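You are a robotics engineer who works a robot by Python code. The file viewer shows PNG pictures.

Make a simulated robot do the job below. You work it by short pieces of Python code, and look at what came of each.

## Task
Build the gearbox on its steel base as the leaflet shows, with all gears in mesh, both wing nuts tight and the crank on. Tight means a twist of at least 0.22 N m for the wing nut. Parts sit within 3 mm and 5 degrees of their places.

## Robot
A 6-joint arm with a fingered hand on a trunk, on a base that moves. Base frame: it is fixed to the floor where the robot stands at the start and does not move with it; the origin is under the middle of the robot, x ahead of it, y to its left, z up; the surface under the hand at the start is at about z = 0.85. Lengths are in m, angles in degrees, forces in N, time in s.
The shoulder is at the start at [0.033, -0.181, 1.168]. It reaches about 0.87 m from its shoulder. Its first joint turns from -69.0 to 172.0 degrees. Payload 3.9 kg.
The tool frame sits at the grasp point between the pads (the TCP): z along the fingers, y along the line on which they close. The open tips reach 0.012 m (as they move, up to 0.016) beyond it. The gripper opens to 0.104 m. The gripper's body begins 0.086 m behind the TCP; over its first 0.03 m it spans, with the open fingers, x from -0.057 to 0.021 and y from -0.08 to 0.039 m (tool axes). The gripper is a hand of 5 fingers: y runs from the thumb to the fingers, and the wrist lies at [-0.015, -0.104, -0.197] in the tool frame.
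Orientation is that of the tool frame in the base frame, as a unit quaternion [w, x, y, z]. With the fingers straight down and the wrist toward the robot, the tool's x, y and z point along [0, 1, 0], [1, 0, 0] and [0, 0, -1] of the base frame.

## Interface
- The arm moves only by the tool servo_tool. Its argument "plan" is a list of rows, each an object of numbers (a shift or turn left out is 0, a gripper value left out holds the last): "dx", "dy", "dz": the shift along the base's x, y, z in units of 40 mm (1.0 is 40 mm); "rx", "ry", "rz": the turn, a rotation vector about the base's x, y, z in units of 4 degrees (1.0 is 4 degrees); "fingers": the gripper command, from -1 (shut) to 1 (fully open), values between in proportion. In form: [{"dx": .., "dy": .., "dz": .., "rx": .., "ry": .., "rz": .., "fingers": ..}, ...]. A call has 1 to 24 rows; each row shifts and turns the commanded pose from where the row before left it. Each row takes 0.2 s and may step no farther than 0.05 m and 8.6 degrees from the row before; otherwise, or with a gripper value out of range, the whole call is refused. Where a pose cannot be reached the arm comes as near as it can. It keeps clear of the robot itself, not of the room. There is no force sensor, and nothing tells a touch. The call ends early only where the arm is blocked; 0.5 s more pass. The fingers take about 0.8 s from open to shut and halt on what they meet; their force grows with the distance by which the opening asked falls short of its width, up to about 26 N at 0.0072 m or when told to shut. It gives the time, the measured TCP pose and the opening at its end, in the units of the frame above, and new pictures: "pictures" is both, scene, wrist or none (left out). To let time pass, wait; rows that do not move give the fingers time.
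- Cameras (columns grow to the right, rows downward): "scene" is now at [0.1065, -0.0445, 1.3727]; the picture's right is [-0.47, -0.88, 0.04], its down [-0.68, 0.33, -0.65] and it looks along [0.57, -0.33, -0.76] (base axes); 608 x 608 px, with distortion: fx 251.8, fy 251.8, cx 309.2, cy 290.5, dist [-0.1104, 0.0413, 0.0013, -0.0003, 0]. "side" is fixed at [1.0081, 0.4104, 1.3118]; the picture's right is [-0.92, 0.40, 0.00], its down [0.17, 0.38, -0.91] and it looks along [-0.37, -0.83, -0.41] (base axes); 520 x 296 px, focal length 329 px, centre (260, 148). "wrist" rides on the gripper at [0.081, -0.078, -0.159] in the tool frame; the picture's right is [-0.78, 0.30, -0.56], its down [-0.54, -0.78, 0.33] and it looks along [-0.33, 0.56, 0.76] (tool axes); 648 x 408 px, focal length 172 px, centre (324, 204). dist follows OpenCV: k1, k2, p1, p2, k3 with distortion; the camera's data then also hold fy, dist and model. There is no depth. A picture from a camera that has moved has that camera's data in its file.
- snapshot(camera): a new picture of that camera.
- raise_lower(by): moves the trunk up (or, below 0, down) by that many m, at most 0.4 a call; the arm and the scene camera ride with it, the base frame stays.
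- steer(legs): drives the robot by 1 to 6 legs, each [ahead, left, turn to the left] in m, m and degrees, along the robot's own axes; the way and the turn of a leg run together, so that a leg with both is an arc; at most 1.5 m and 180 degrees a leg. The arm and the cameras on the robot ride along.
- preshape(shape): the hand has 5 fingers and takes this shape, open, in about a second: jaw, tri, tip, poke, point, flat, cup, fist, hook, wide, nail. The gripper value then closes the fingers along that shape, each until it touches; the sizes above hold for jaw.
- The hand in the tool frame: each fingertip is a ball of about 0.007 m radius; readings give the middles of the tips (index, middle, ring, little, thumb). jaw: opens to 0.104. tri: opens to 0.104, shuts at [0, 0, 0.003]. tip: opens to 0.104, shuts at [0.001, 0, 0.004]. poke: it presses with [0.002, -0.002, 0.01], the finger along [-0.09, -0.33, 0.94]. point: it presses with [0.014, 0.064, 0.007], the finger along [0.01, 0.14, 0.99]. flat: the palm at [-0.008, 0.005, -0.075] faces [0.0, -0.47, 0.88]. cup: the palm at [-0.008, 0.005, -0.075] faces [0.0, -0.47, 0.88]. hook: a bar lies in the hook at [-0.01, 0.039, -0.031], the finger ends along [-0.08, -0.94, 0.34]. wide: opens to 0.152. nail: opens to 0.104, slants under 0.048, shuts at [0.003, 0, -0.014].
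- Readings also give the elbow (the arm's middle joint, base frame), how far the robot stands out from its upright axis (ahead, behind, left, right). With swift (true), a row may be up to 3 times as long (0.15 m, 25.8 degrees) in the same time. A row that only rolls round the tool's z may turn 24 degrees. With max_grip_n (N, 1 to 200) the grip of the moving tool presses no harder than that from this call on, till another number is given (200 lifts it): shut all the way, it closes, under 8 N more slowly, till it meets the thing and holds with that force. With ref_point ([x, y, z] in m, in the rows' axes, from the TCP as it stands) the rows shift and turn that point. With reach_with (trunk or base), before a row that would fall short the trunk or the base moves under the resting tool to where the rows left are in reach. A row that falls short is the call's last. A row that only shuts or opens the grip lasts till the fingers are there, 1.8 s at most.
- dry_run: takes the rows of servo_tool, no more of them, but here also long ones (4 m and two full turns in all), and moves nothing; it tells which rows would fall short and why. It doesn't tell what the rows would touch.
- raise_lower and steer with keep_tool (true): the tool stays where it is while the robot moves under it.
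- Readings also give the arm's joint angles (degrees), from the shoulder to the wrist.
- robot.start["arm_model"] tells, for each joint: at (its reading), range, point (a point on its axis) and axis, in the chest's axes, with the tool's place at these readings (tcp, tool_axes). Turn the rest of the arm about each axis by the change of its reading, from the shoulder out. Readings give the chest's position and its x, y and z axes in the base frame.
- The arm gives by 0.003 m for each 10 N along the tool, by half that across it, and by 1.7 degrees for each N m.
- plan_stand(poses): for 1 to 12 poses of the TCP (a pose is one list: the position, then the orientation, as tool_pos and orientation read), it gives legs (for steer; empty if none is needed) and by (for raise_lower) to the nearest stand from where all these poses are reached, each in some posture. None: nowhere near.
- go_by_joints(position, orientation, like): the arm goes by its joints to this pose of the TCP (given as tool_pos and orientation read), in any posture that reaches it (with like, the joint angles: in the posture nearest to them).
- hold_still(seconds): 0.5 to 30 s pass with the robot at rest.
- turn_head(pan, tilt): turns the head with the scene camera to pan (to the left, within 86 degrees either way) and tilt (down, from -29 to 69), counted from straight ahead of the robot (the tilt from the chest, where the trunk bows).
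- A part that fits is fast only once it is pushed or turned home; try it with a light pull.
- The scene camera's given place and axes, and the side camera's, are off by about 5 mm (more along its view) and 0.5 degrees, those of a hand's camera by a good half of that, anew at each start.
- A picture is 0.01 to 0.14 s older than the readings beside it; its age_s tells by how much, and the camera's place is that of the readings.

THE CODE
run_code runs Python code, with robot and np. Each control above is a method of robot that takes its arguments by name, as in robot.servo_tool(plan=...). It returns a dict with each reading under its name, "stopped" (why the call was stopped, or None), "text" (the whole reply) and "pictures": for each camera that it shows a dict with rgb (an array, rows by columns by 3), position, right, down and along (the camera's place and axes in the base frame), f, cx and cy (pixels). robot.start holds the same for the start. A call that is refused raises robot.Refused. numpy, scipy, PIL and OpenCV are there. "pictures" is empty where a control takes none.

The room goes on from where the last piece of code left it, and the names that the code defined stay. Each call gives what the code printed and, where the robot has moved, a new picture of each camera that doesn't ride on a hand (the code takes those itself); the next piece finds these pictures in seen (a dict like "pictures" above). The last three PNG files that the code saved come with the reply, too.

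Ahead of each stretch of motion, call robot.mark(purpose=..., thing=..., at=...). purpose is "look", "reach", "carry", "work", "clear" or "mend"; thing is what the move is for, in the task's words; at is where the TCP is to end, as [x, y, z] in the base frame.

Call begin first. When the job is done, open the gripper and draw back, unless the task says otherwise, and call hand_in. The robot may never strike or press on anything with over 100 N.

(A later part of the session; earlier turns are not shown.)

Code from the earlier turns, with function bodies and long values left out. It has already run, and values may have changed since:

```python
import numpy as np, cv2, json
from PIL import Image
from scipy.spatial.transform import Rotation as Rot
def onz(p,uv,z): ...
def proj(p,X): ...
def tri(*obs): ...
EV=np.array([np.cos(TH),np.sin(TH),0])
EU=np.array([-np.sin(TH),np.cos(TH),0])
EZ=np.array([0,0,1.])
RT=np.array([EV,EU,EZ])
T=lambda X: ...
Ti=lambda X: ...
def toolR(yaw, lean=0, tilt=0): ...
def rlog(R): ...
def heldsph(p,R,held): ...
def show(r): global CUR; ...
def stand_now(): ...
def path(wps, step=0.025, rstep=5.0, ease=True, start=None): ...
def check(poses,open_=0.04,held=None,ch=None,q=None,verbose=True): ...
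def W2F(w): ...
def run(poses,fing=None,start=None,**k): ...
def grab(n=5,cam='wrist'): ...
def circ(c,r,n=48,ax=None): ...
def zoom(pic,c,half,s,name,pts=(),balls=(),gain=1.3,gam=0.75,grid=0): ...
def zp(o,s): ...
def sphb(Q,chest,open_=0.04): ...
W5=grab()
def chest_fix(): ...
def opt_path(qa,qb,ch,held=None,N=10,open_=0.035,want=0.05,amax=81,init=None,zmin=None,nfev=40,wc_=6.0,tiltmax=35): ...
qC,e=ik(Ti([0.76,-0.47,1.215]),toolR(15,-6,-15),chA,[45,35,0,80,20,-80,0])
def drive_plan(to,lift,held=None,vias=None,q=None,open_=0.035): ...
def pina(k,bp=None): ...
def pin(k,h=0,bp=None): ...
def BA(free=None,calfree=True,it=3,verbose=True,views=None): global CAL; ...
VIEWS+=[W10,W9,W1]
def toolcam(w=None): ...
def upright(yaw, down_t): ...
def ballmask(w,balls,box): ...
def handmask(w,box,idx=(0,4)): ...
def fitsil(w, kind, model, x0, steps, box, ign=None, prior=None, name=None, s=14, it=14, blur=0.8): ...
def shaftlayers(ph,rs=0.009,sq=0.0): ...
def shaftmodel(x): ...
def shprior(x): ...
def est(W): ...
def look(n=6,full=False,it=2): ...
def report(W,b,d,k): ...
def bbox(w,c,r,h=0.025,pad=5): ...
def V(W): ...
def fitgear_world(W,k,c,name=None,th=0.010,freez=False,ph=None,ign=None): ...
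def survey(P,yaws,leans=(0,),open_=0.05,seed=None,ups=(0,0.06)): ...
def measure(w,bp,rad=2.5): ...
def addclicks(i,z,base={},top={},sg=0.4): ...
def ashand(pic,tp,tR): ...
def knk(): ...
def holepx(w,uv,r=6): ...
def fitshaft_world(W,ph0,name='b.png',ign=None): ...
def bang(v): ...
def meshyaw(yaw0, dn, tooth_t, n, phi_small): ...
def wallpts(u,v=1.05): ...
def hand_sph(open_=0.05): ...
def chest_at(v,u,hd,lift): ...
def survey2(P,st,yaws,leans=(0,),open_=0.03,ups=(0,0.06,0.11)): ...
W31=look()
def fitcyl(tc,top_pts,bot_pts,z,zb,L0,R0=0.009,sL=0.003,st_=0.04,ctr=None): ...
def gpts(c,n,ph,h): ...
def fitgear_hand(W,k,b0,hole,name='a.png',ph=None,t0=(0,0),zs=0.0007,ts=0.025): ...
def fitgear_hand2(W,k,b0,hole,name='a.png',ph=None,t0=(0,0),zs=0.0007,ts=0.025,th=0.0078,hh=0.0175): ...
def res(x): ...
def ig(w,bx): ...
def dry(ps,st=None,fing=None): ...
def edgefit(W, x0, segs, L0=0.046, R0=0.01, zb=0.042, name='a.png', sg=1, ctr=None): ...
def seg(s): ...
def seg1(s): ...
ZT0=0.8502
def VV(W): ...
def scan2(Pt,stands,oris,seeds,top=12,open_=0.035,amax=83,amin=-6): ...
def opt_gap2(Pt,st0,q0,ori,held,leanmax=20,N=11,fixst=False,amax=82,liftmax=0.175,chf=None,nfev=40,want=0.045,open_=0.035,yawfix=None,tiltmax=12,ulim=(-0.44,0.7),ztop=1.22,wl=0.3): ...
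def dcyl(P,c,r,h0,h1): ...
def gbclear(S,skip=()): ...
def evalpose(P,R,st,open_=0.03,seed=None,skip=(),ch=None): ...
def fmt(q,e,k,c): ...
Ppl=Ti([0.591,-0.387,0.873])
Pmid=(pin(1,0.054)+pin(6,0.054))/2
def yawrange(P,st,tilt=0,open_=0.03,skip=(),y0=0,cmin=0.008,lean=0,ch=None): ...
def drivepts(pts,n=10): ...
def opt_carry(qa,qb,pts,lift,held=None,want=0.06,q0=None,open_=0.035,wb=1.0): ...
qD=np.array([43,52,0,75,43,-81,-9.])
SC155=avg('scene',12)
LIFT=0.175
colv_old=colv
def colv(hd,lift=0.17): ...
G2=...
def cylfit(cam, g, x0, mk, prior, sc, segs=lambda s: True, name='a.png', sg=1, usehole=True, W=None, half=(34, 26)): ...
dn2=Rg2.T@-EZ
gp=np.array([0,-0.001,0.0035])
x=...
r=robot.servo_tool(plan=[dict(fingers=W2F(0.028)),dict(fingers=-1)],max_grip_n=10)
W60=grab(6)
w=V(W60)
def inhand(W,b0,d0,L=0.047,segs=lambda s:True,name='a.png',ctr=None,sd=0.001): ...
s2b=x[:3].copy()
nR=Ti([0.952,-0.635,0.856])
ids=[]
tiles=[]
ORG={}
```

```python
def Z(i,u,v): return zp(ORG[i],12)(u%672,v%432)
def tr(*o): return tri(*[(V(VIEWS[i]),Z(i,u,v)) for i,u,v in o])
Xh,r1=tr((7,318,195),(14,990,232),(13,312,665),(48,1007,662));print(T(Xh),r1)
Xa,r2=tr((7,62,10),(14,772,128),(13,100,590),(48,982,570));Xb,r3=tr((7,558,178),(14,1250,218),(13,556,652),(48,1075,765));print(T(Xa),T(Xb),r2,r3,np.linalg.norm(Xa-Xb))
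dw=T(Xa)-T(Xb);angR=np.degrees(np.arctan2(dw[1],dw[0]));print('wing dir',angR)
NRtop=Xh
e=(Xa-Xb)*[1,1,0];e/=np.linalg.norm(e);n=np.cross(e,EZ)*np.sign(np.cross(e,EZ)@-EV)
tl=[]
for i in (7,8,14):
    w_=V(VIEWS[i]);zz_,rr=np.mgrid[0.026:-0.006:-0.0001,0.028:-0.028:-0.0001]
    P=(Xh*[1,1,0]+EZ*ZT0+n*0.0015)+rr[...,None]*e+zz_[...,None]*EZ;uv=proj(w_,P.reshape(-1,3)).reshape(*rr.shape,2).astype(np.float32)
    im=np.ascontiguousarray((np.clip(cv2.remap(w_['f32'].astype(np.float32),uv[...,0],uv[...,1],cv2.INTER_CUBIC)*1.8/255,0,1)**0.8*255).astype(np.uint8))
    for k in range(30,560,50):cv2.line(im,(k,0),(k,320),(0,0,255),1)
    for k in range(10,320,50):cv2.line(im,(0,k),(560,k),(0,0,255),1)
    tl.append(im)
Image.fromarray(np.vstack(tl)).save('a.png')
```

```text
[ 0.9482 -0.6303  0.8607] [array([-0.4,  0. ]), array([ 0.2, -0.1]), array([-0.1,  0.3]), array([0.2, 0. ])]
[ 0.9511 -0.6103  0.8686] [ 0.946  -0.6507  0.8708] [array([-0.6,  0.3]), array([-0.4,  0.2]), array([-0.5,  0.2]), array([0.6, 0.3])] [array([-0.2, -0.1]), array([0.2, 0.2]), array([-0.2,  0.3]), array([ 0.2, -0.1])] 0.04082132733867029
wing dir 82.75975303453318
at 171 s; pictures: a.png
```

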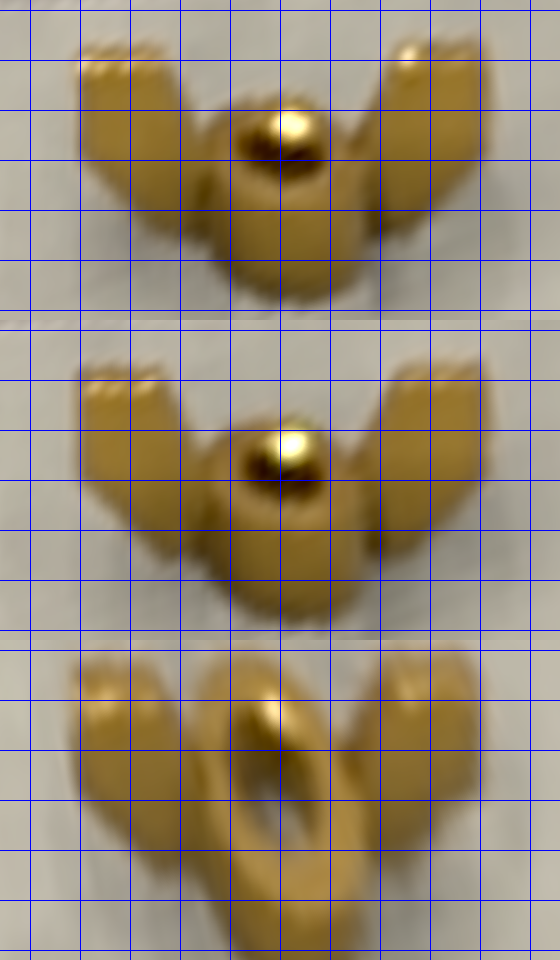

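```python
a=onz(V(W31),zp((218,82),9)(85,578-450),0.870);b=onz(V(W31),zp((218,82),9)(355,538-450),0.870);print(T(a),T(b),np.linalg.norm(a-b));d=T(b)-T(a);print('nut L wings',np.degrees(np.arctan2(d[1],d[0])))
a=onz(V(W5),zp((205,272),9)(120,170),0.862);b=onz(V(W5),zp((205,272),9)(395,222),0.870);d=T(b)-T(a);print('nut L wings',np.degrees(np.arctan2(d[1],d[0])))
nR=NRtop*[1,1,0]+EZ*ZT0
dS2=Rot.from_rotvec([0.05,0,0]).apply(dn2);bb=gp+dS2*0.038
def okp(P,R,st,open_=0.03,skip=(),amin=-4):
    q,e,k,c=evalpose(P,R,st,open_,skip=skip)
    return (e<0.001 and amin<q[1]<80 and q[3]>22 and q[3]<138 and abs(q[5])>20 and c>0.012),q,e,k,c
for h in (22,28,34,40):
  for u in (-0.30,-0.34,-0.38,-0.42):
    v=0.373-0.030-colv_old(h);o=[]
    for lift in (0.12,0.06):
        st=(v,u,h,lift);R1=upright(50,dS2)
        t=[okp(pin(1,0.04)-R1@bb,R1,st,skip=('s1',)),okp(Ppl,toolR(-3.5),st,0.06),okp(Ppl+EZ*0.06,toolR(-3.5),st),okp(Pmid+EZ*0.03,toolR(-1),st),okp(nR+EZ*0.012,toolR(-7),st),okp(nR+EZ*0.012,toolR(-7,0,8),st),okp(pin(6,0.08),toolR(0),st,skip=('s6',))]
        o.append(''.join('SPUMNn6'[i] if x[0] else '-' for i,x in enumerate(t))+' a%.0f elbN %.0f e%.3f'%(t[1][1][1],t[4][1][3],t[4][2]))
    print(h,u,round(v,3),o)
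```

```text
[0.8871 0.0048 0.87  ] [0.9258 0.0191 0.87  ] 0.041303237608493505
nut L wings 20.252808133037902
nut L wings 22.128644123013153
22 -0.3 0.142 ['S--M--6 a-8 elbN 13 e0.058', 'S--M--6 a-10 elbN 39 e0.017']
22 -0.34 0.142 ['S--M--6 a-17 elbN 2 e0.044', 'S--M--6 a-21 elbN 15 e0.011']
22 -0.38 0.142 ['---M--6 a-23 elbN 5 e0.040', '---MN-6 a-23 elbN 22 e0.000']
22 -0.42 0.142 ['---M--6 a-23 elbN 3 e0.034', '---MN-6 a-23 elbN 28 e0.000']
28 -0.3 0.138 ['SPUM--6 a1 elbN 13 e0.056', 'SP-M--6 a1 elbN 23 e0.007']
28 -0.34 0.138 ['S--M--6 a-9 elbN 13 e0.045', 'S--MN-6 a-11 elbN 30 e0.000']
28 -0.38 0.138 ['S--M--6 a-17 elbN 7 e0.028', 'S--MN-6 a-21 elbN 37 e0.000']
28 -0.42 0.138 ['S--M--6 a-23 elbN 35 e0.013', '---MN-6 a-23 elbN 40 e0.000']
34 -0.3 0.135 ['SPUM--6 a11 elbN 31 e0.039', 'SP-MN-6 a15 elbN 32 e0.000']
34 -0.34 0.135 ['SPUM--6 a-0 elbN 25 e0.020', 'SP-MN-6 a-1 elbN 42 e0.000']
34 -0.38 0.135 ['S--M--6 a-10 elbN 12 e0.007', 'S--MN-6 a-12 elbN 47 e0.000']
34 -0.42 0.135 ['S--MN-6 a-17 elbN 23 e0.000', 'S--MNn6 a-21 elbN 49 e0.000']
40 -0.3 0.135 ['SP-M--- a23 elbN 18 e0.049', 'S--MN-- a35 elbN 44 e0.000']
40 -0.34 0.135 ['SPUMN-- a9 elbN 25 e0.000', 'SP-MNn- a12 elbN 51 e0.000']
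40 -0.38 0.135 ['SPUMN-- a-2 elbN 36 e0.000', 'SP-MNn- a-2 elbN 55 e0.000']
40 -0.42 0.135 ['S--MN-- a-10 elbN 40 e0.000', 'S--MNn- a-12 elbN 58 e0.000']
at 171 s; pictures: none, as the robot has not moved
```

```python
S3=(0.134,-0.33,35)
heldS=[[*(gp+dS2*0.010),0.011],[*(gp+dS2*0.03),0.012]]
R1=upright(50,dS2);qS=evalpose(pin(1,0.13)-R1@bb,R1,(*S3,0.12))[0];print(qS)
viasB=[(0.135,-0.15,67),(0.128,-0.25,47)]
D=drivepts([stand_now()]+viasB+[S3],8);print([round((0.373-d[0]-colv_old(d[2]))*1000) for d in D])
cs=[opt_carry(G2['Q'][7],qS,[stand_now()]+viasB+[S3],0.175,held=heldS,q0=q0) for q0 in (qD,qC,[45,40,0,75,30,-95,-40])]
```

```text
[ 48.4459  14.2732   0.      72.95     5.5835 -84.9542 -28.0118]
[26, 26, 26, 27, 29, 32, 36, 39, 44, 40, 38, 36, 35, 35, 37, 39, 40, 38, 36, 34, 33, 32, 31, 31, 31]
carry [ 43.  51.   0.  75.  48. -77. -21.] clr [136. 121.  96.  56.  56.  82.  82.  69.  61.  57.  59.  57.  57.  59.  63.  69.] TCP start [0.767 0.505 1.167] end [ 0.922 -0.501  1.167]
carry [ 42.  45.   0.  86.  44. -76. -36.] clr [148. 133. 121. 103.  56.  59.  84. 109.  99.  92.  89.  85.  83.  82.  83.  85.] TCP start [0.698 0.546 1.203] end [ 0.917 -0.422  1.203]
carry [ 35.  56.   0.  79.  58. -75. -47.] clr [115. 103.  77.  51.  62.  85.  71.  59.  53.  52.  56.  55.  57.  60.  66.  68.] TCP start [0.782 0.483 1.151] end [ 0.912 -0.527  1.151]
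at 171 s; pictures: none, as the robot has not moved
```

```python
qE=np.array([38,52,0,80,52,-76,-42.]);ch=chest_fix()
legs=drive_plan(S3,LIFT,held=heldS,vias=viasB,q=qE)
Q,wp=opt_path(G2['Q'][2],qE,ch,heldS,N=7,want=0.05,init=[G2['Q'][4],G2['Q'][6]],amax=80)
st=est(W60);p,R=st
wps=[(p+EZ*0.010,R),(p+EZ*0.032+EU*0.008-EV*0.004,R),(G2['p'][2],G2['R'][2])]+wp
ps=path(wps,step=[0.008,0.014,0.02,0.025,0.03]+[0.04]*6,rstep=6,start=st)
Qc,e,c=check(ps,0.02,heldS)
robot.mark(purpose='carry',thing='second black sleeve',at=[float(x) for x in pin(1,0.044)])
if c>0.012 and dry(ps,st):
    r=run(ps,start=st)
    W61=grab(6);Image.fromarray(W61['rgb']).resize((1296,816),Image.BICUBIC).save('b.png')
```

```text
drive [ -0.111   0.022 -23.4  ] arm clr 0.043 column clr 0.011 end TCP [0.887 0.122 1.16 ]
drive [ -0.088  -0.049 -20.   ] arm clr 0.057 column clr 0.020 end TCP [ 0.928 -0.251  1.16 ]
drive [ -0.048  -0.064 -12.   ] arm clr 0.057 column clr 0.016 end TCP [ 0.916 -0.497  1.16 ]
path clr [ 36.  38.  41.  44.  53.  75. 106. 112. 126.]
rows 21 ikerr 0.0000 jm 25 maxdq 9 alpha 52..83 elb min 41 |j6| min 40 {'leaf': 0.019, 'duct': 0.019, 'wall': 0.06} end [ 38.  52.   0.  80.  52. -76. -42.]
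dry: every row is in reach
t 176.1 stop None T [0.7539 0.5056 1.1576] yaw 116.1 z [ 0.357   0.2167 -0.9086] w 0.0143 q [37.7, 52.0, 0.0, 80.6, 51.7, -76.2, -41.4]
  stand [ 0.1781 -0.0462] 90.4 chest [0.1571, -0.1204, 1.3471] trunk [-0.45, 0.007] tips [[0.0086, 0.0136, 0.0035], [-0.009, 0.0115, 0.0028], [-0.0244, -0.004, -0.0658], [-0.0362, -0.0064, -0.0706], [-0.0001, -0.0142, 0.0031]]
  err mm [-1.7  0.9  2. ] deg [-0.28 -0.02 -0.23]
at 176 s; pictures: scene, side, b.png
```

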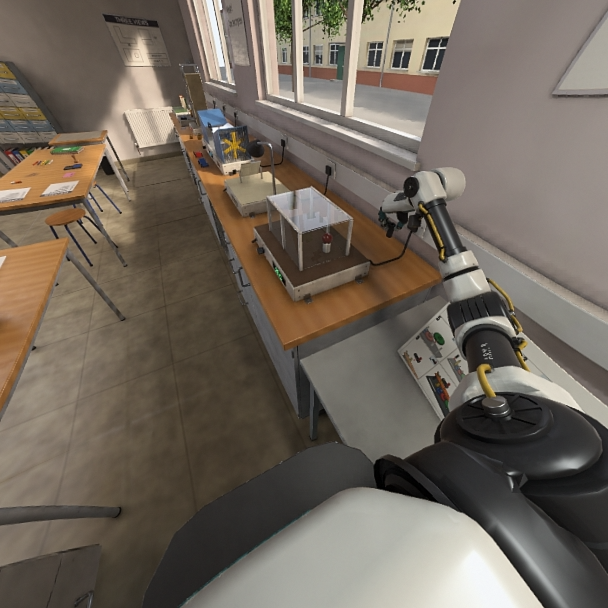

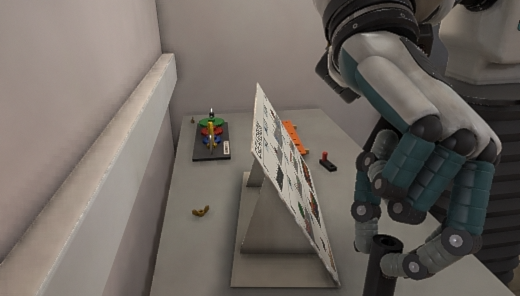

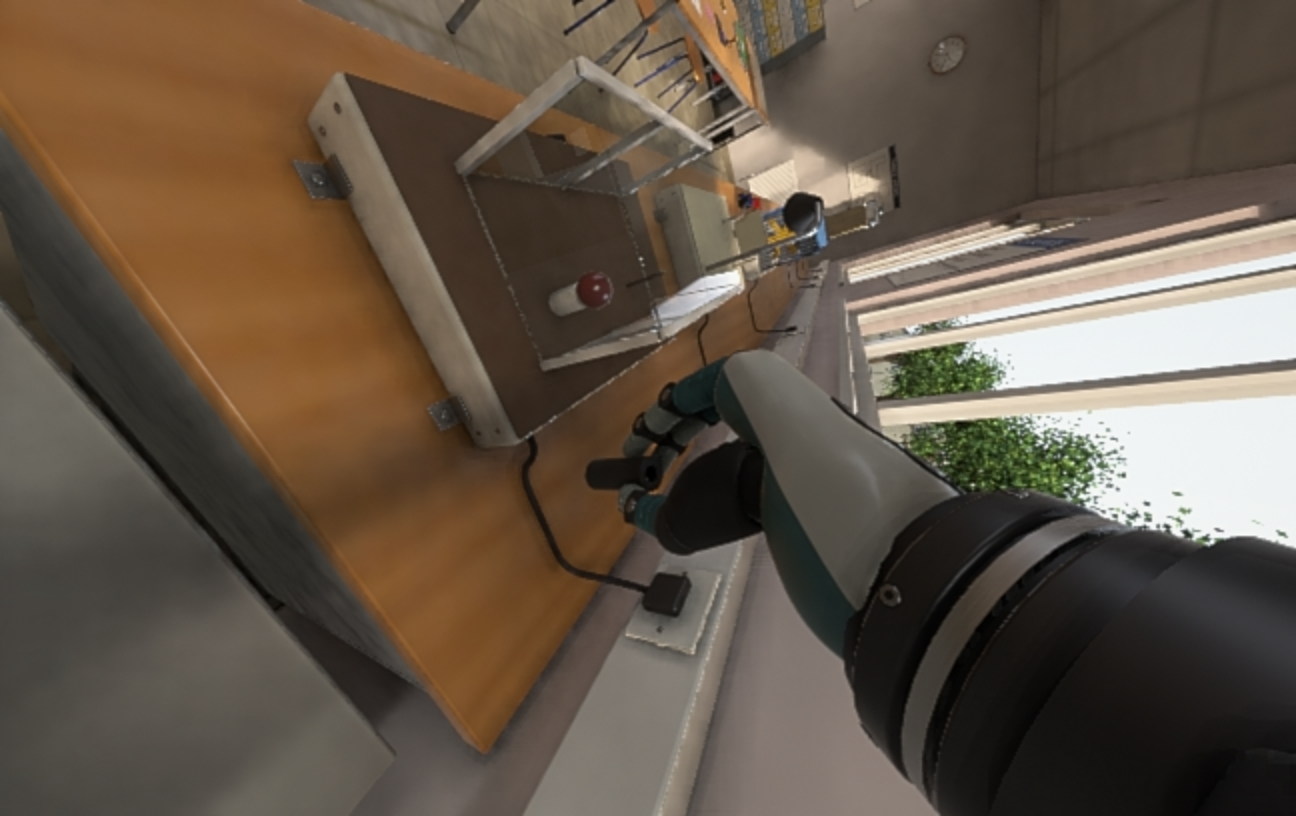

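```python
legs=drive_plan(S3,LIFT,held=heldS,vias=viasB)
r=robot.steer(legs=legs);show(r)
W62=look(8);print((W62['dp']*1000).round(1))
zoom(W62,(310,236),(34,26),14,'a.png',gain=2)
Image.fromarray(W62['rgb']).resize((1296,816),Image.BICUBIC).save('b.png')
```

```text
drive [ -0.111   0.022 -23.4  ] arm clr 0.041 column clr 0.011 end TCP [0.885 0.122 1.16 ]
drive [ -0.088  -0.049 -20.   ] arm clr 0.059 column clr 0.020 end TCP [ 0.926 -0.251  1.16 ]
drive [ -0.048  -0.064 -12.   ] arm clr 0.059 column clr 0.016 end TCP [ 0.914 -0.497  1.16 ]
t 180.4 stop None T [ 0.9167 -0.4871  1.1576] yaw 61.3 z [ 0.3831 -0.1668 -0.9085] w 0.0144 q [37.7, 52.0, 0.0, 80.8, 51.7, -76.3, -41.3]
  stand [ 0.1359 -0.3317] 35.4 chest [0.0172, -0.3686, 1.347] trunk [-0.45, 0.007] tips [[0.0089, 0.0127, 0.0037], [-0.009, 0.0115, 0.0028], [-0.0244, -0.004, -0.0658], [-0.0362, -0.0064, -0.0706], [-0.0003, -0.014, 0.0019]]
[-0.4  0.1 -0.1  0.4  0.5  0. ]
a.png origin 276 210 scale 14
at 180 s; pictures: scene, side, a.png, b.png
```

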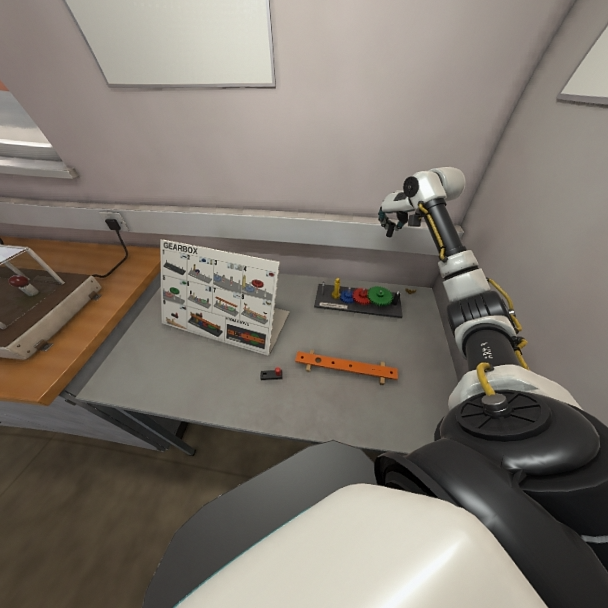

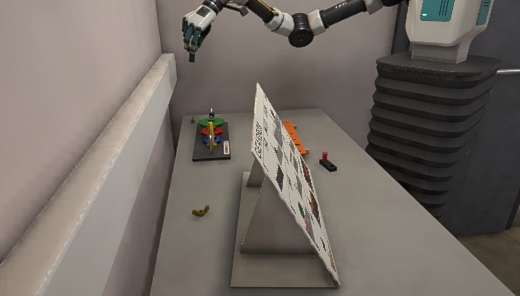

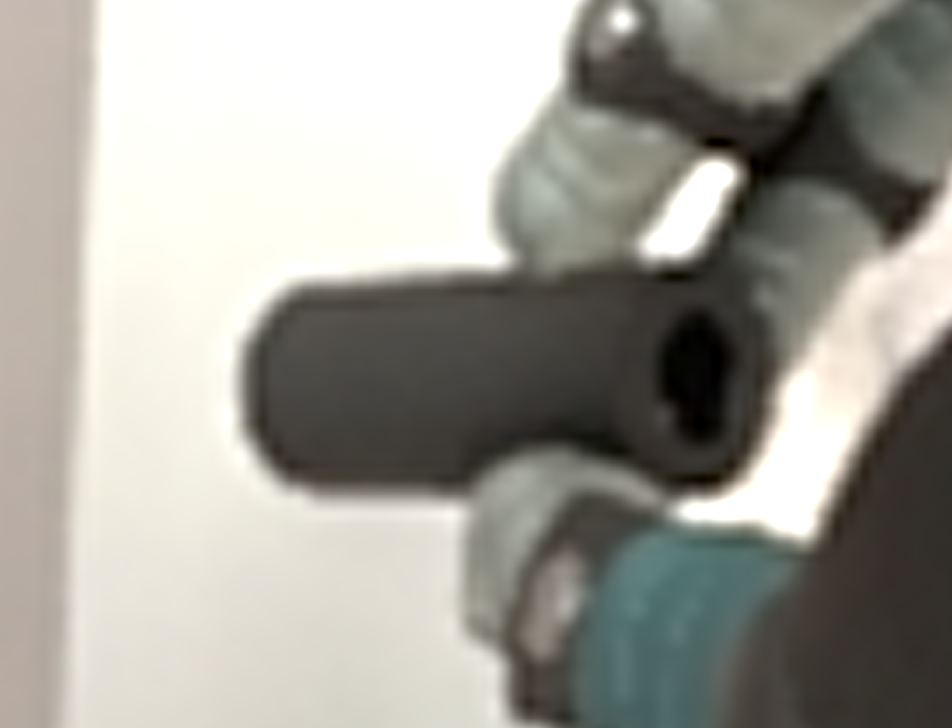

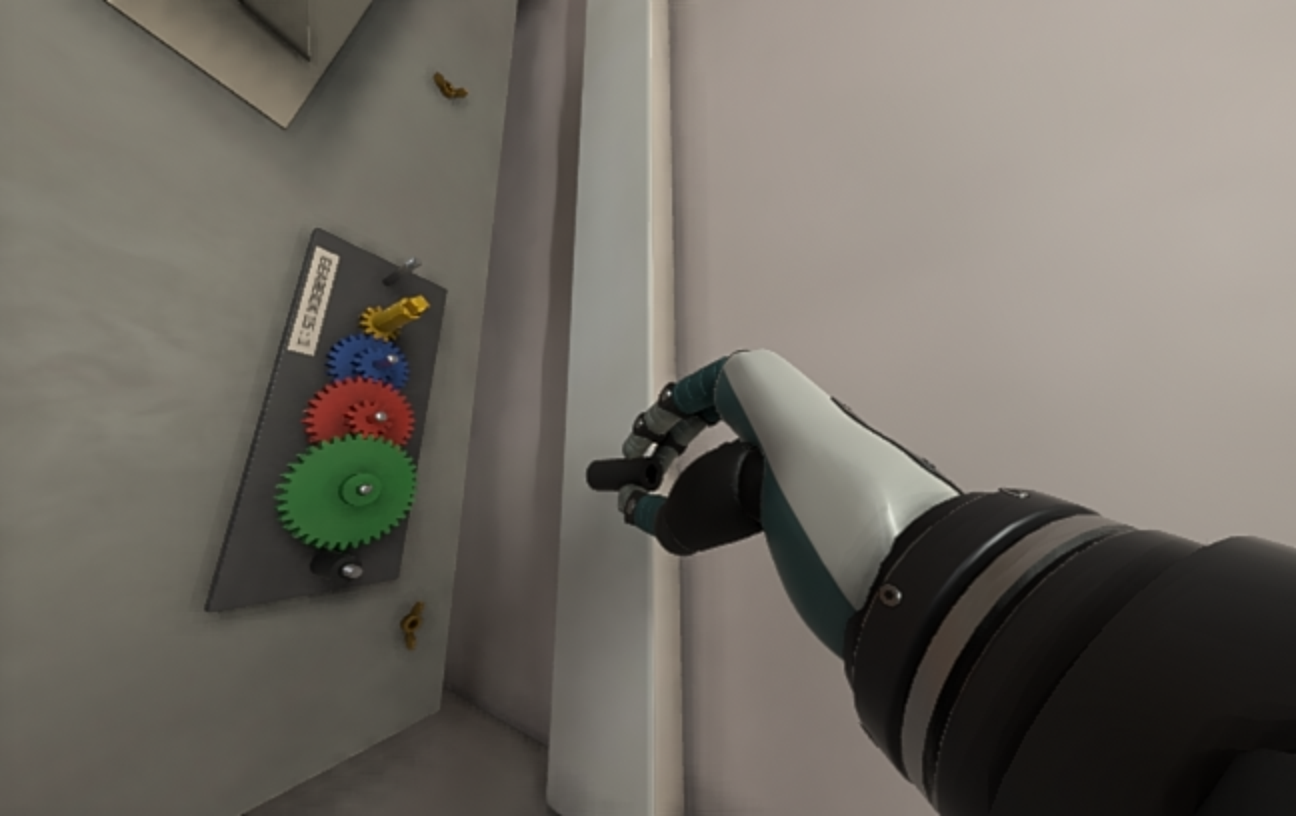

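```python
def segS(s):
    u=(s[0]+.5-276)*14;v=(s[1]+.5-210)*14
    return not((450<u<690 and v>420) or (u>650 and v<300) )
b62,d62=inhand(W62,gp+dn2*0.038,dS2,segs=segS,ctr=np.array([0,0.0005]),sd=0.0015)
st=(*stand_now(),0.12)
for yw in (30,40,50,60):
    R1=upright(yw,d62);print(yw,' | '.join(fmt(*evalpose(pin(1,h)-R1@b62,R1,st,0.034,skip=('s1',))) for h in (0.0,0.04,0.08,0.12)))
```

```text
cost 19.7 122 origin (277, 210)
bottom [ 9.8  2.3 39.6] axis [0.258 0.047 0.965] turn [-5.7 -3.1] at grip [0.1 0.6 3.5] L 0.04708170863118405
30 [40, 12, 61, -4, -66, -4] shaft 14 | [42, 12, 66, -3, -73, -5] leaf 24 | [44, 13, 69, -3, -78, -6] leaf 25 | [47, 13, 72, -2, -84, -7] leaf 48
40 [39, 14, 63, 5, -66, -15] shaft 17 | [41, 14, 68, 5, -73, -15] shaft 22 | [43, 15, 72, 6, -78, -16] shaft 34 | [46, 15, 74, 6, -84, -16] leaf 65
50 [39, 16, 65, 14, -67, -27] shaft 18 | [41, 17, 69, 14, -73, -26] shaft 18 | [43, 17, 73, 14, -79, -25] shaft 31 | [46, 18, 75, 14, -84, -25] shaft 66
60 [40, 18, 64, 22, -68, -38] shaft 12 | [41, 19, 69, 22, -74, -36] shaft 13 | [43, 20, 73, 23, -80, -35] shaft 29 | [46, 20, 75, 23, -85, -34] shaft 65
at 180 s; pictures: a.png
```

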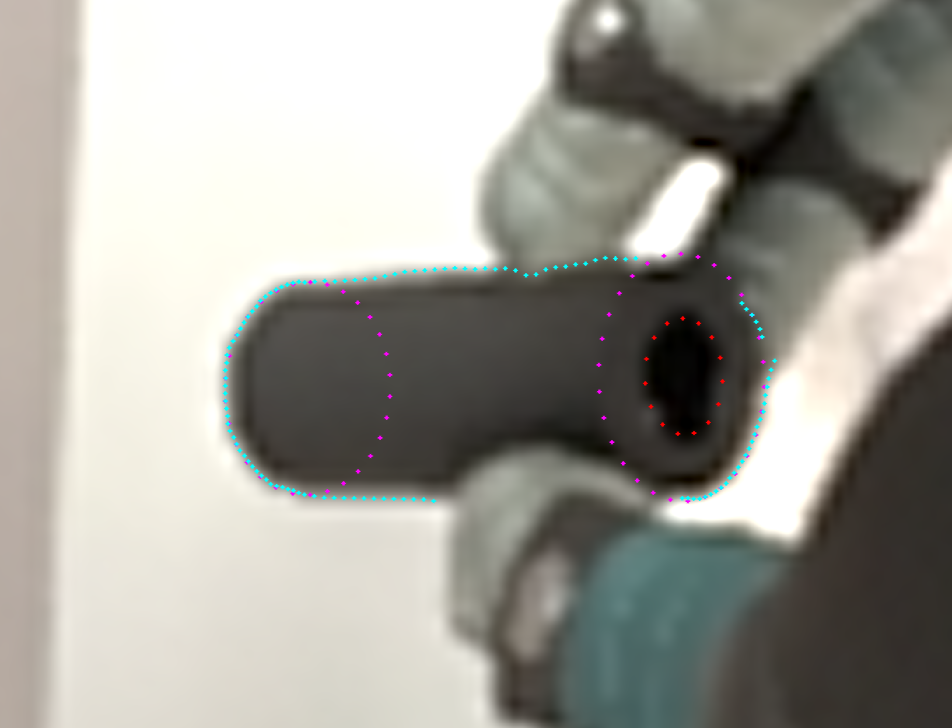

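```python
st=est(W62);p,R=st;ch=chest_fix()
R1=upright(43,d62);pe=pin(1,0.079)-R1@b62
for h in (0,0.04,0.08):print(fmt(*evalpose(pin(1,h)-R1@b62,R1,(*stand_now(),0.175),0.034,skip=('s1',),ch=ch)))
Rm=Rot.from_rotvec(rlog(R1@R.T)*0.75).as_matrix()@R
ps=path([(pe+EZ*0.085-EU*0.045,Rm),(pe+EZ*0.03-EU*0.004,R1),(pe,R1)],step=[0.04,0.028,0.016],start=st)
heldS=[[*(b62-d62*0.03),0.011],[*(b62-d62*0.008),0.012]]
Q,e,c=check(ps,0.02,heldS);S_,pp,RR=sphb(Q,ch,0.02);S_=np.concatenate([S_,heldsph(pp,RR,heldS)],1);print({k:round(v.min(),3) for k,v in gbclear(S_).items()})
if c>0.02 and dry(ps,st):
    r=run(ps,start=st)
    W63=look(8);print((W63['dp']*1000).round(1))
    b63,d63=inhand(W63,b62,d62,segs=segS,ctr=np.array([0,0.0005]),sd=0.001)
    o=report(W63,b63,d63,1);w=V(W63)
    zoom(w,(295,236),(50,36),10,'b.png',gain=2,pts=[circ(pin(1,0.0679),0.002,12),circ(pin(1,0.0),0.004,12)])
```

```text
[39, 14, 53, 7, -56, -20] shaft 18
[39, 14, 60, 7, -63, -19] shaft 21
[40, 15, 66, 8, -70, -19] shaft 33
rows 11 ikerr 0.0000 jm 33 maxdq 8 alpha 15..49 elb min 65 |j6| min 70 {'leaf': 0.056, 'duct': 0.073} end [ 40.  15.   0.  65.   8. -70. -19.]
{'shaft': np.float64(0.029), 'p3': np.float64(0.085), 'p4': np.float64(0.135), 'p5': np.float64(0.179), 's1': np.float64(0.007), 's6': np.float64(0.198), 'green': np.float64(0.156), 'red': np.float64(0.112)}
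dry: every row is in reach
t 183.7 stop None T [ 0.8771 -0.2901  0.985 ] yaw 42.9 z [ 0.1454 -0.2222 -0.9641] w 0.0135 q [40.2, 15.7, 0.0, 65.7, 8.3, -69.7, -19.1]
  stand [ 0.1359 -0.3316] 35.4 chest [0.0158, -0.366, 1.3476] trunk [-0.45, 0.007] tips [[0.0089, 0.0127, 0.0037], [-0.0085, 0.0141, 0.0025], [-0.0244, -0.004, -0.0658], [-0.0362, -0.0064, -0.0706], [0.0, -0.0137, 0.0032]]
  err mm [ 1.7 -1.3  2.1] deg [-0.14 -0.16  0.22]
[-1.3  1.1 -0.9  1.   0.4 -0.9]
cost 38.8 107 origin (277, 210)
bottom [10.3  2.3 39.8] axis [0.265 0.053 0.963] turn [0.4 0.4] at grip [0.3 0.3 3.5] L 0.04765799250385791
part bottom rel. pin 1 [ 1.   0.  79.6] tilt [-0.5  0. ] dp [-1.3  1.1 -0.9  1.   0.4 -0.9]
b.png origin 245 200 scale 10
at 184 s; pictures: scene, side, a.png, b.png
```

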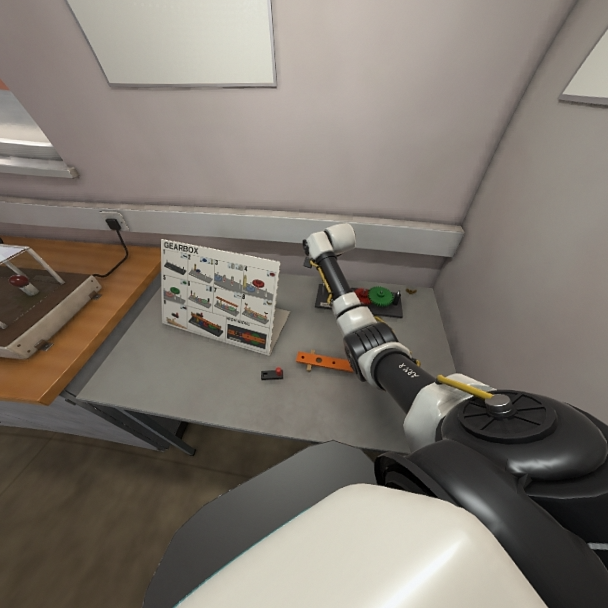

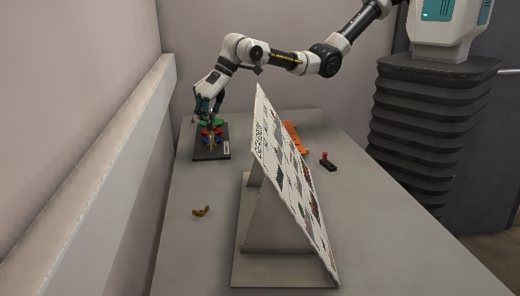

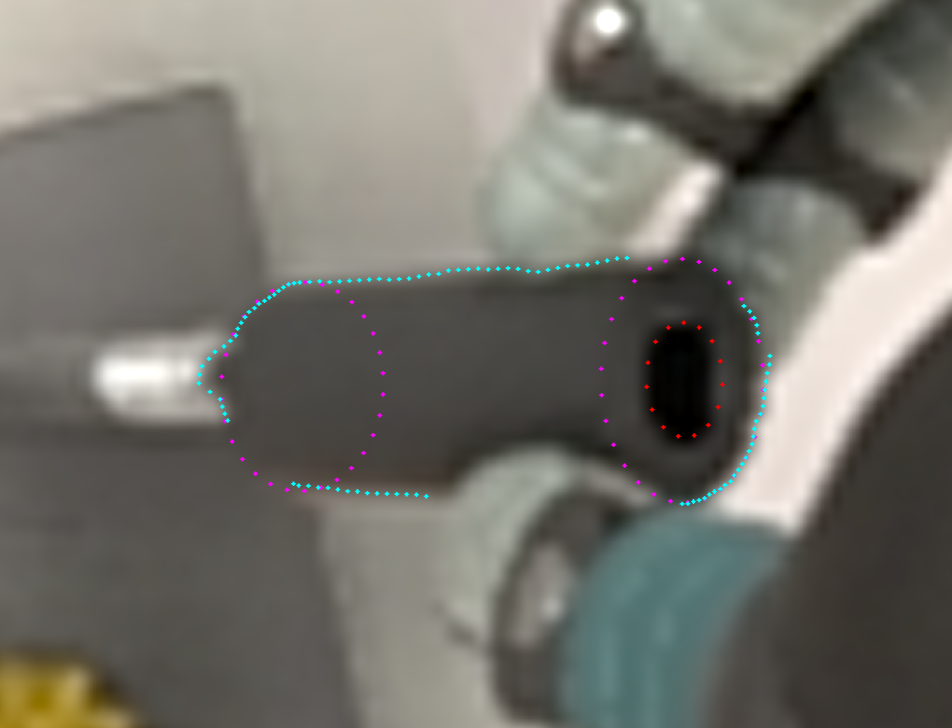

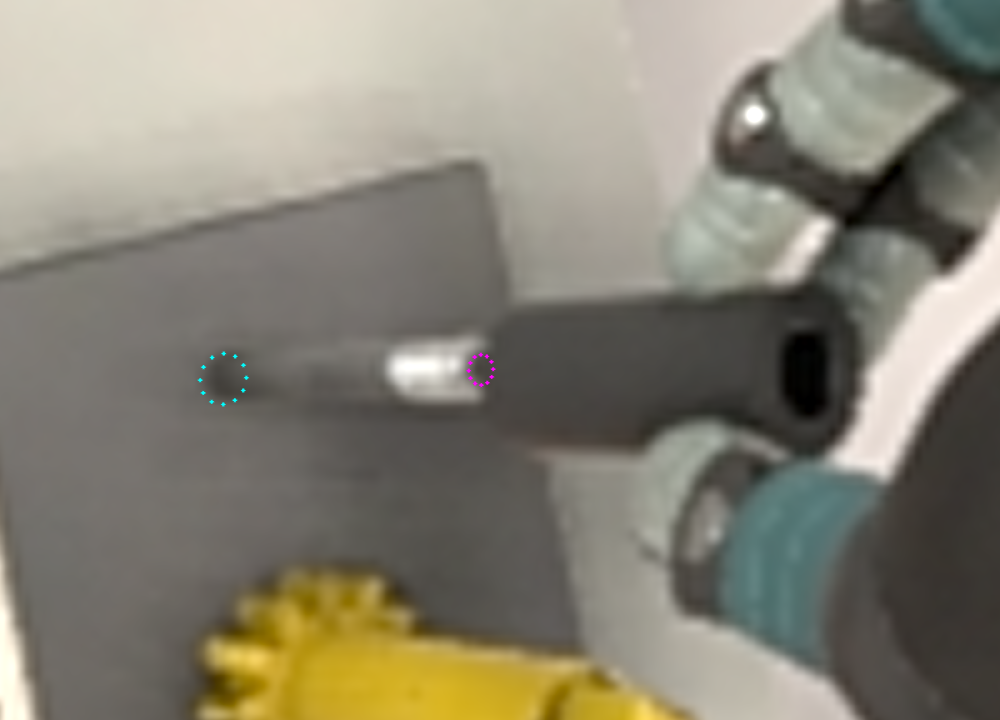

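```python
st=est(W63);bS=(b62*0.7+b63*0.3);dS=d62*0.7+d63*0.3;R1=upright(43,dS)
ps=[(pin(1,h)-R1@bS,R1) for h in (0.076,0.0725,0.0695,0.067,0.0645,0.061,0.056,0.051)]
r=run(ps,start=st)
W64=look(8);print((W64['dp']*1000).round(1))
b64,d64=inhand(W64,bS,dS,segs=lambda s:segS(s) and (s[0]+.5-276)*14>300,ctr=np.array([0,0.0005]),sd=0.001)
o=report(W64,b64,d64,1);o=report(W64,bS,dS,1)
```

```text
t 185.6 stop None T [ 0.8745 -0.2896  0.9566] yaw 42.9 z [ 0.1454 -0.2222 -0.9641] w 0.0135 q [39.3, 14.9, 0.0, 62.0, 7.8, -65.1, -19.2]
  stand [ 0.1359 -0.3316] 35.4 chest [0.0158, -0.3659, 1.3475] trunk [-0.45, 0.007] tips [[0.0089, 0.0127, 0.0037], [-0.0085, 0.0141, 0.0025], [-0.0244, -0.004, -0.0658], [-0.0362, -0.0064, -0.0706], [0.0, -0.0137, 0.0032]]
  err mm [-1.  -0.8  1.6] deg [ 0.03 -0.15  0.23]
[ 0.3  1.  -0.5  0.6 -0.4 -0.4]
cost 29.3 87 origin (279, 210)
bottom [ 6.1  4.6 40.2] axis [0.169 0.106 0.98 ] turn [-5.3  3.4] at grip [-0.3  0.6  3.5] L 0.04708981429868453
part bottom rel. pin 1 [ 0.8  4.2 52.4] tilt [1.3 6.2] dp [ 0.3  1.  -0.5  0.6 -0.4 -0.4]
part bottom rel. pin 1 [-0.4 -0.2 52.1] tilt [-0.1  0.1] dp [ 0.3  1.  -0.5  0.6 -0.4 -0.4]
at 186 s; pictures: scene, side, a.png
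```

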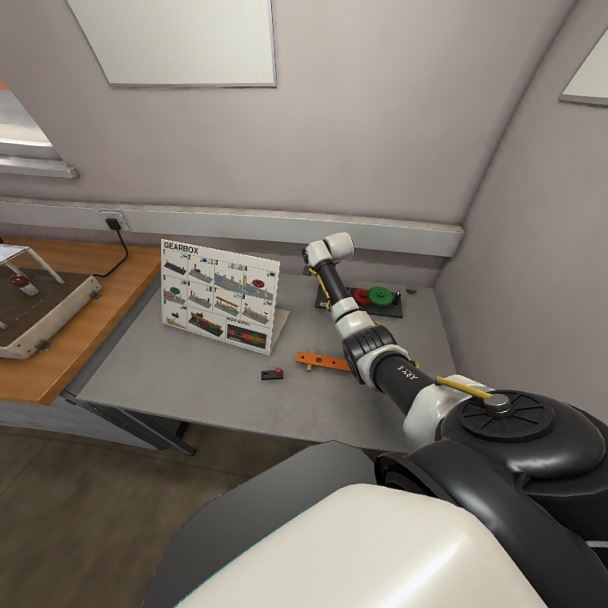

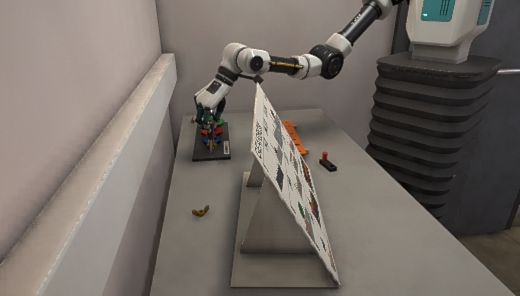

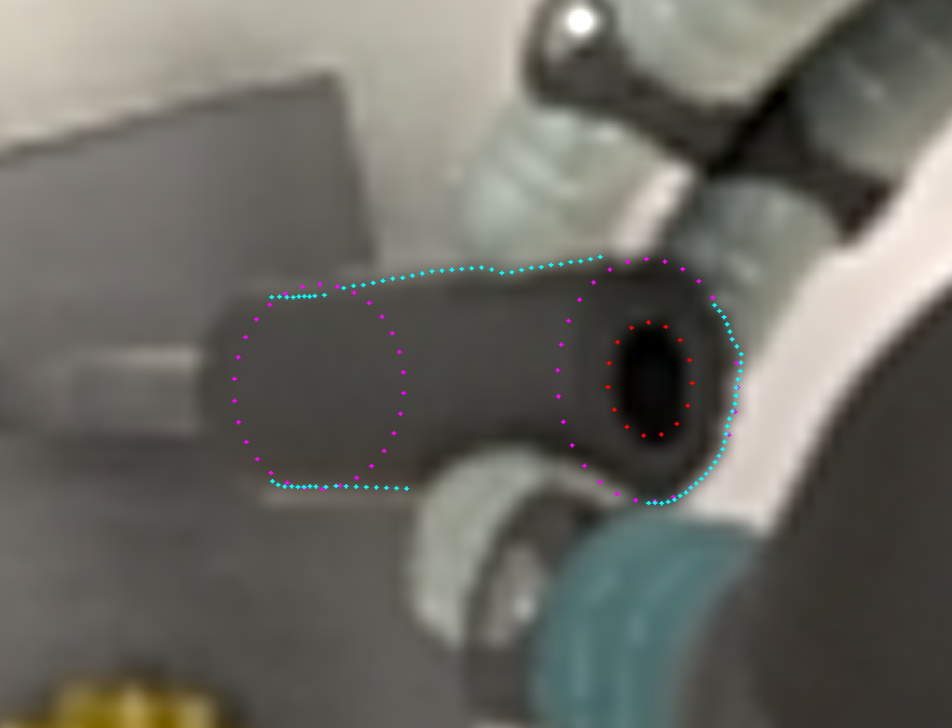

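```python
st=est(W64)
ps=[(pin(1,h)-R1@bS,R1) for h in (0.047,0.040,0.032,0.023,0.015,0.008,0.003,0.0008)]
r=run(ps,start=st)
W65=look(8);o=report(W65,bS,dS,1);w=V(W65)
zoom(w,(305,240),(50,40),11,'a.png',gain=2.0,pts=[circ(pin(1,0.0679),0.002,12),circ(pin(1,0.0475),0.01,24),circ(pin(1,0.0),0.01,24)])
```

```text
t 187.5 stop None T [ 0.8749 -0.2886  0.9051] yaw 42.3 z [ 0.1343 -0.2221 -0.9657] w 0.0136 q [39.3, 13.9, 0.0, 52.6, 7.0, -55.8, -19.3]
  stand [ 0.1359 -0.3316] 35.4 chest [0.0158, -0.3656, 1.3476] trunk [-0.45, 0.007] tips [[0.0087, 0.0146, 0.0043], [-0.0085, 0.0141, 0.0025], [-0.0244, -0.004, -0.0658], [-0.0362, -0.0064, -0.0706], [0.0, -0.0137, 0.0032]]
  err mm [-0.7  0.2  0.3] deg [ 0.11  0.37 -0.34]
part bottom rel. pin 1 [ 0.2 -0.  -0. ] tilt [-0.1 -0.2] dp [ 0.3 -0.2 -0.5 -0.5 -0.8  0.4]
a.png origin 255 200 scale 11
at 187 s; pictures: scene, side, a.png
```

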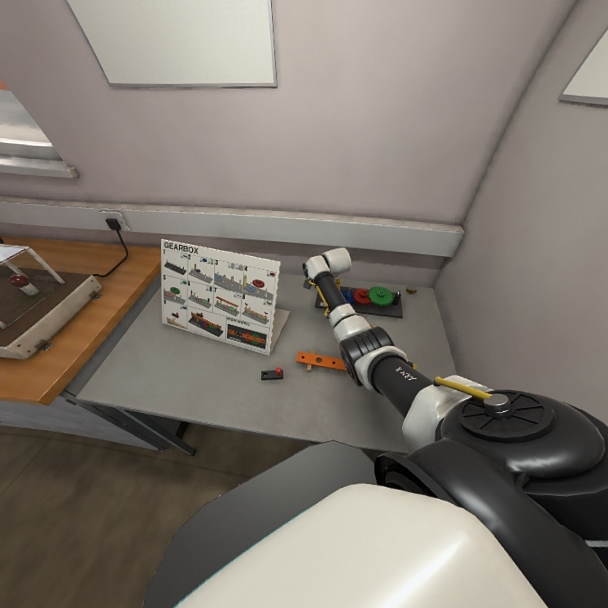

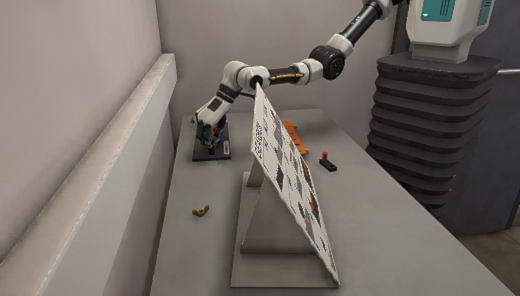

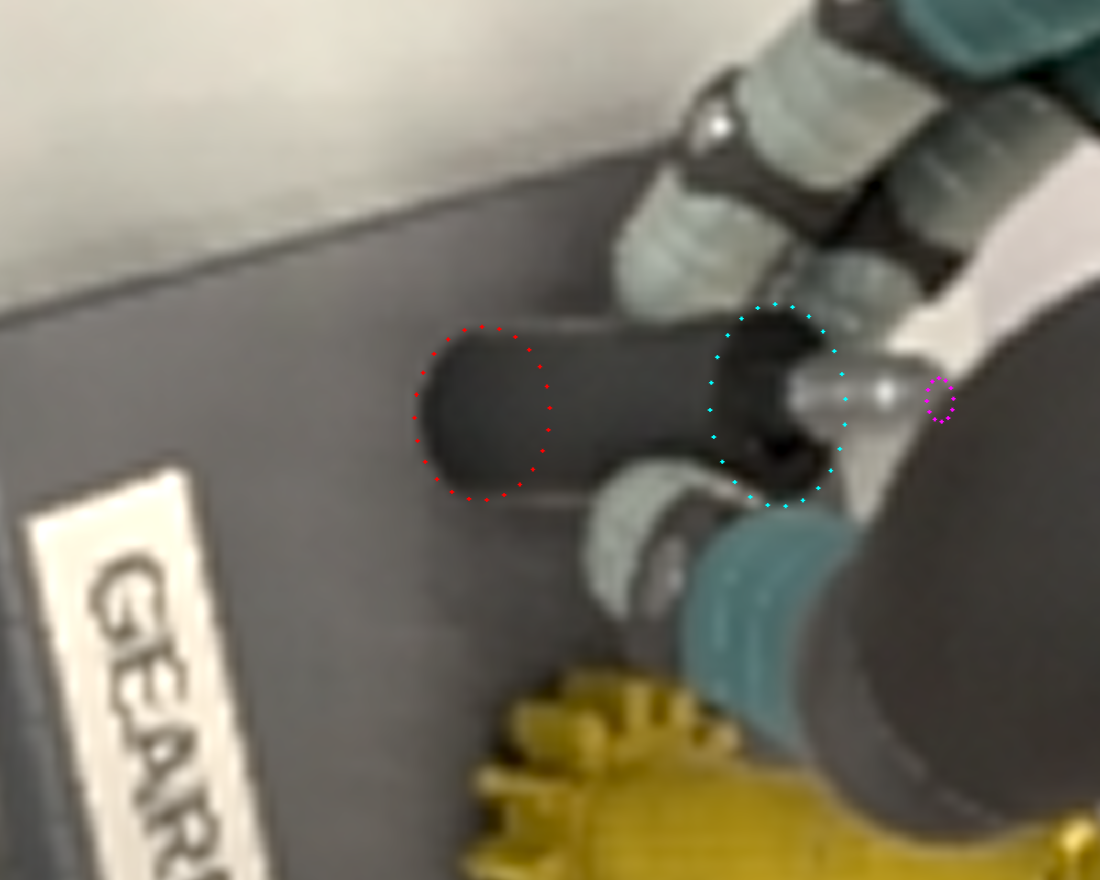

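```python
st=est(W65);p,R=st;ch=chest_fix()
Rp=toolR(-3.5);pe=Ppl+EZ*0.032
Rm=lambda t:Rot.from_rotvec(rlog(Rp@R.T)*t).as_matrix()@R
ps=path([(p+EZ*0.012,R),(p+EZ*0.045-EV*0.002,R),(p+EZ*0.072-EV*0.04-EU*0.006,Rm(0.08)),(pe+EZ*0.04+EV*0.05+EU*0.01,Rm(0.85)),(pe,Rp)],step=[0.009,0.018,0.028,0.04,0.025],rstep=6,start=st)
Q,e,c=check(ps,0.036);S_,pp,RR=sphb(Q,ch,0.034);print({k:round(float(v.min()),3) for k,v in gbclear(S_).items()})
n=len(ps);fg=[W2F(0.034)]*6+list(np.linspace(W2F(0.034),W2F(0.056),n-6))
if c>0.015 and dry(ps,st):
    robot.mark(purpose='clear',thing='second black sleeve',at=[float(x) for x in p+EZ*0.06])
    r=robot.servo_tool(plan=[dict(fingers=W2F(0.034))]);show(r)
    robot.mark(purpose='reach',thing='orange plate',at=[float(x) for x in Ppl])
    r=run(ps,fing=fg)
    W66=grab(8);Image.fromarray(W66['rgb']).resize((1296,816),Image.BICUBIC).save('b.png')
```

```text
rows 17 ikerr 0.0000 jm 21 maxdq 10 alpha 6..16 elb min 53 |j6| min 56 {'leaf': 0.05, 'duct': 0.086} end [-15.   6.   0. 122. -18. -78.  41.]
{'shaft': 0.019, 'p3': 0.067, 'p4': 0.117, 'p5': 0.177, 's1': 0.012, 's6': 0.223, 'green': 0.135, 'red': 0.085}
dry: every row is in reach
t 189.0 stop None T [ 0.8753 -0.2888  0.905 ] yaw 42.3 z [ 0.1368 -0.2208 -0.9657] w 0.0347 q [39.4, 13.9, 0.0, 52.4, 7.0, -55.7, -19.4]
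  stand [ 0.1359 -0.3316] 35.4 chest [0.0157, -0.366, 1.3476] trunk [-0.45, 0.007] tips [[0.0089, 0.0245, 0.0041], [-0.0091, 0.0241, 0.0029], [-0.0247, -0.0064, -0.0559], [-0.0368, -0.0072, -0.0633], [0.0005, -0.0249, 0.0031]]
t 193.6 stop None T [ 0.5914 -0.3888  0.9044] yaw -3.5 z [-0.0025 -0.0031 -1.    ] w 0.0546 q [-14.8, 5.3, 0.0, 121.4, -19.3, -78.4, 40.8]
  stand [ 0.1359 -0.3316] 35.4 chest [0.0129, -0.3678, 1.3472] trunk [-0.45, 0.007] tips [[0.0082, 0.0347, 0.0037], [-0.0091, 0.0344, 0.0031], [-0.0246, -0.0068, -0.0544], [-0.0353, -0.0092, -0.0624], [0.0004, -0.0348, 0.0033]]
  err mm [ 0.4 -1.8 -0.6] deg [-0.18  0.14 -0.  ]
at 194 s; pictures: scene, side, b.png
```

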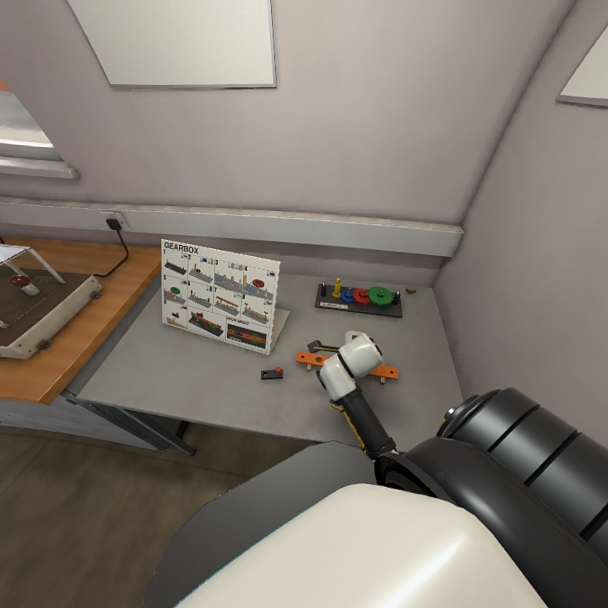

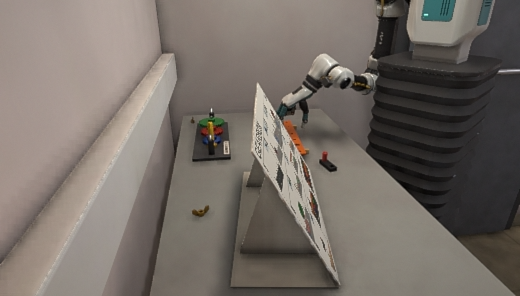

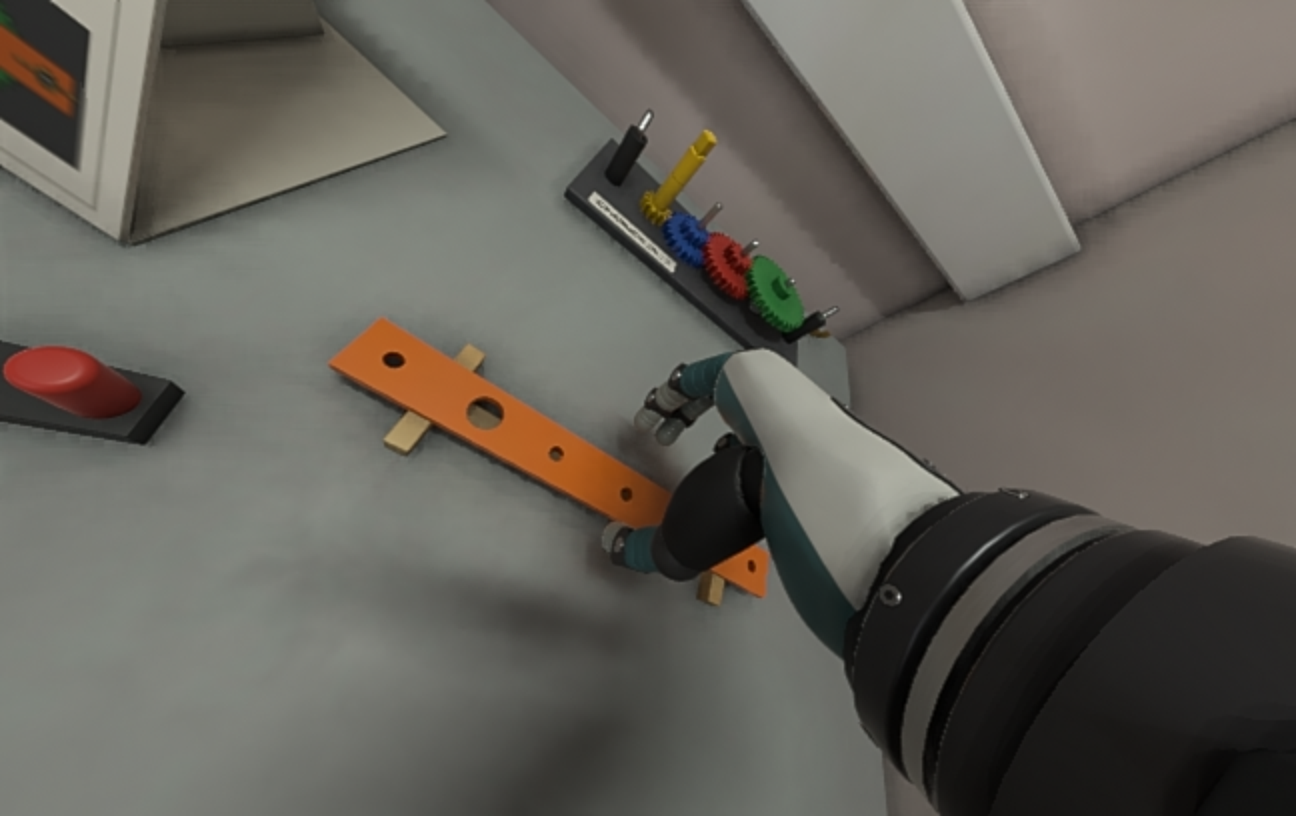

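```python
VIEWS.append(W66);BA(free=[],calfree=False,it=2,views=[len(VIEWS)-1],verbose=False);print((W66['dp']*1000).round(1))
def rect(w,v0,v1,u0,u1,z,res=0.00025,gain=1.5):
    vv,uu=np.mgrid[v1:v0:-res,u1:u0:-res]
    P=np.stack([vv,uu,0*vv+z],-1).reshape(-1,3)@RT
    uv=proj(w,P).reshape(*vv.shape,2).astype(np.float32)
    im=cv2.remap(w.get('f32',w['rgb']).astype(np.float32),uv[...,0],uv[...,1],cv2.INTER_CUBIC)
    return np.ascontiguousarray((np.clip(im*gain/255,0,1)**0.8*255).astype(np.uint8))
ims=[rect(w_,0.555,0.63,-0.56,-0.22,0.873) for w_ in (V(W66),SC155,V(VIEWS[1]),V(VIEWS[0]))]
Image.fromarray(np.vstack(ims)).save('a.png')
print([round(pina(k),4) for k in range(1,7)])
```

```text
[ 0.  -0.6  0.5 -0.9 -1.4 -0.8]
[np.float64(-0.1346), np.float64(-0.0843), np.float64(-0.0393), np.float64(0.0132), np.float64(0.0732), np.float64(0.1347)]
at 194 s; pictures: a.png
```

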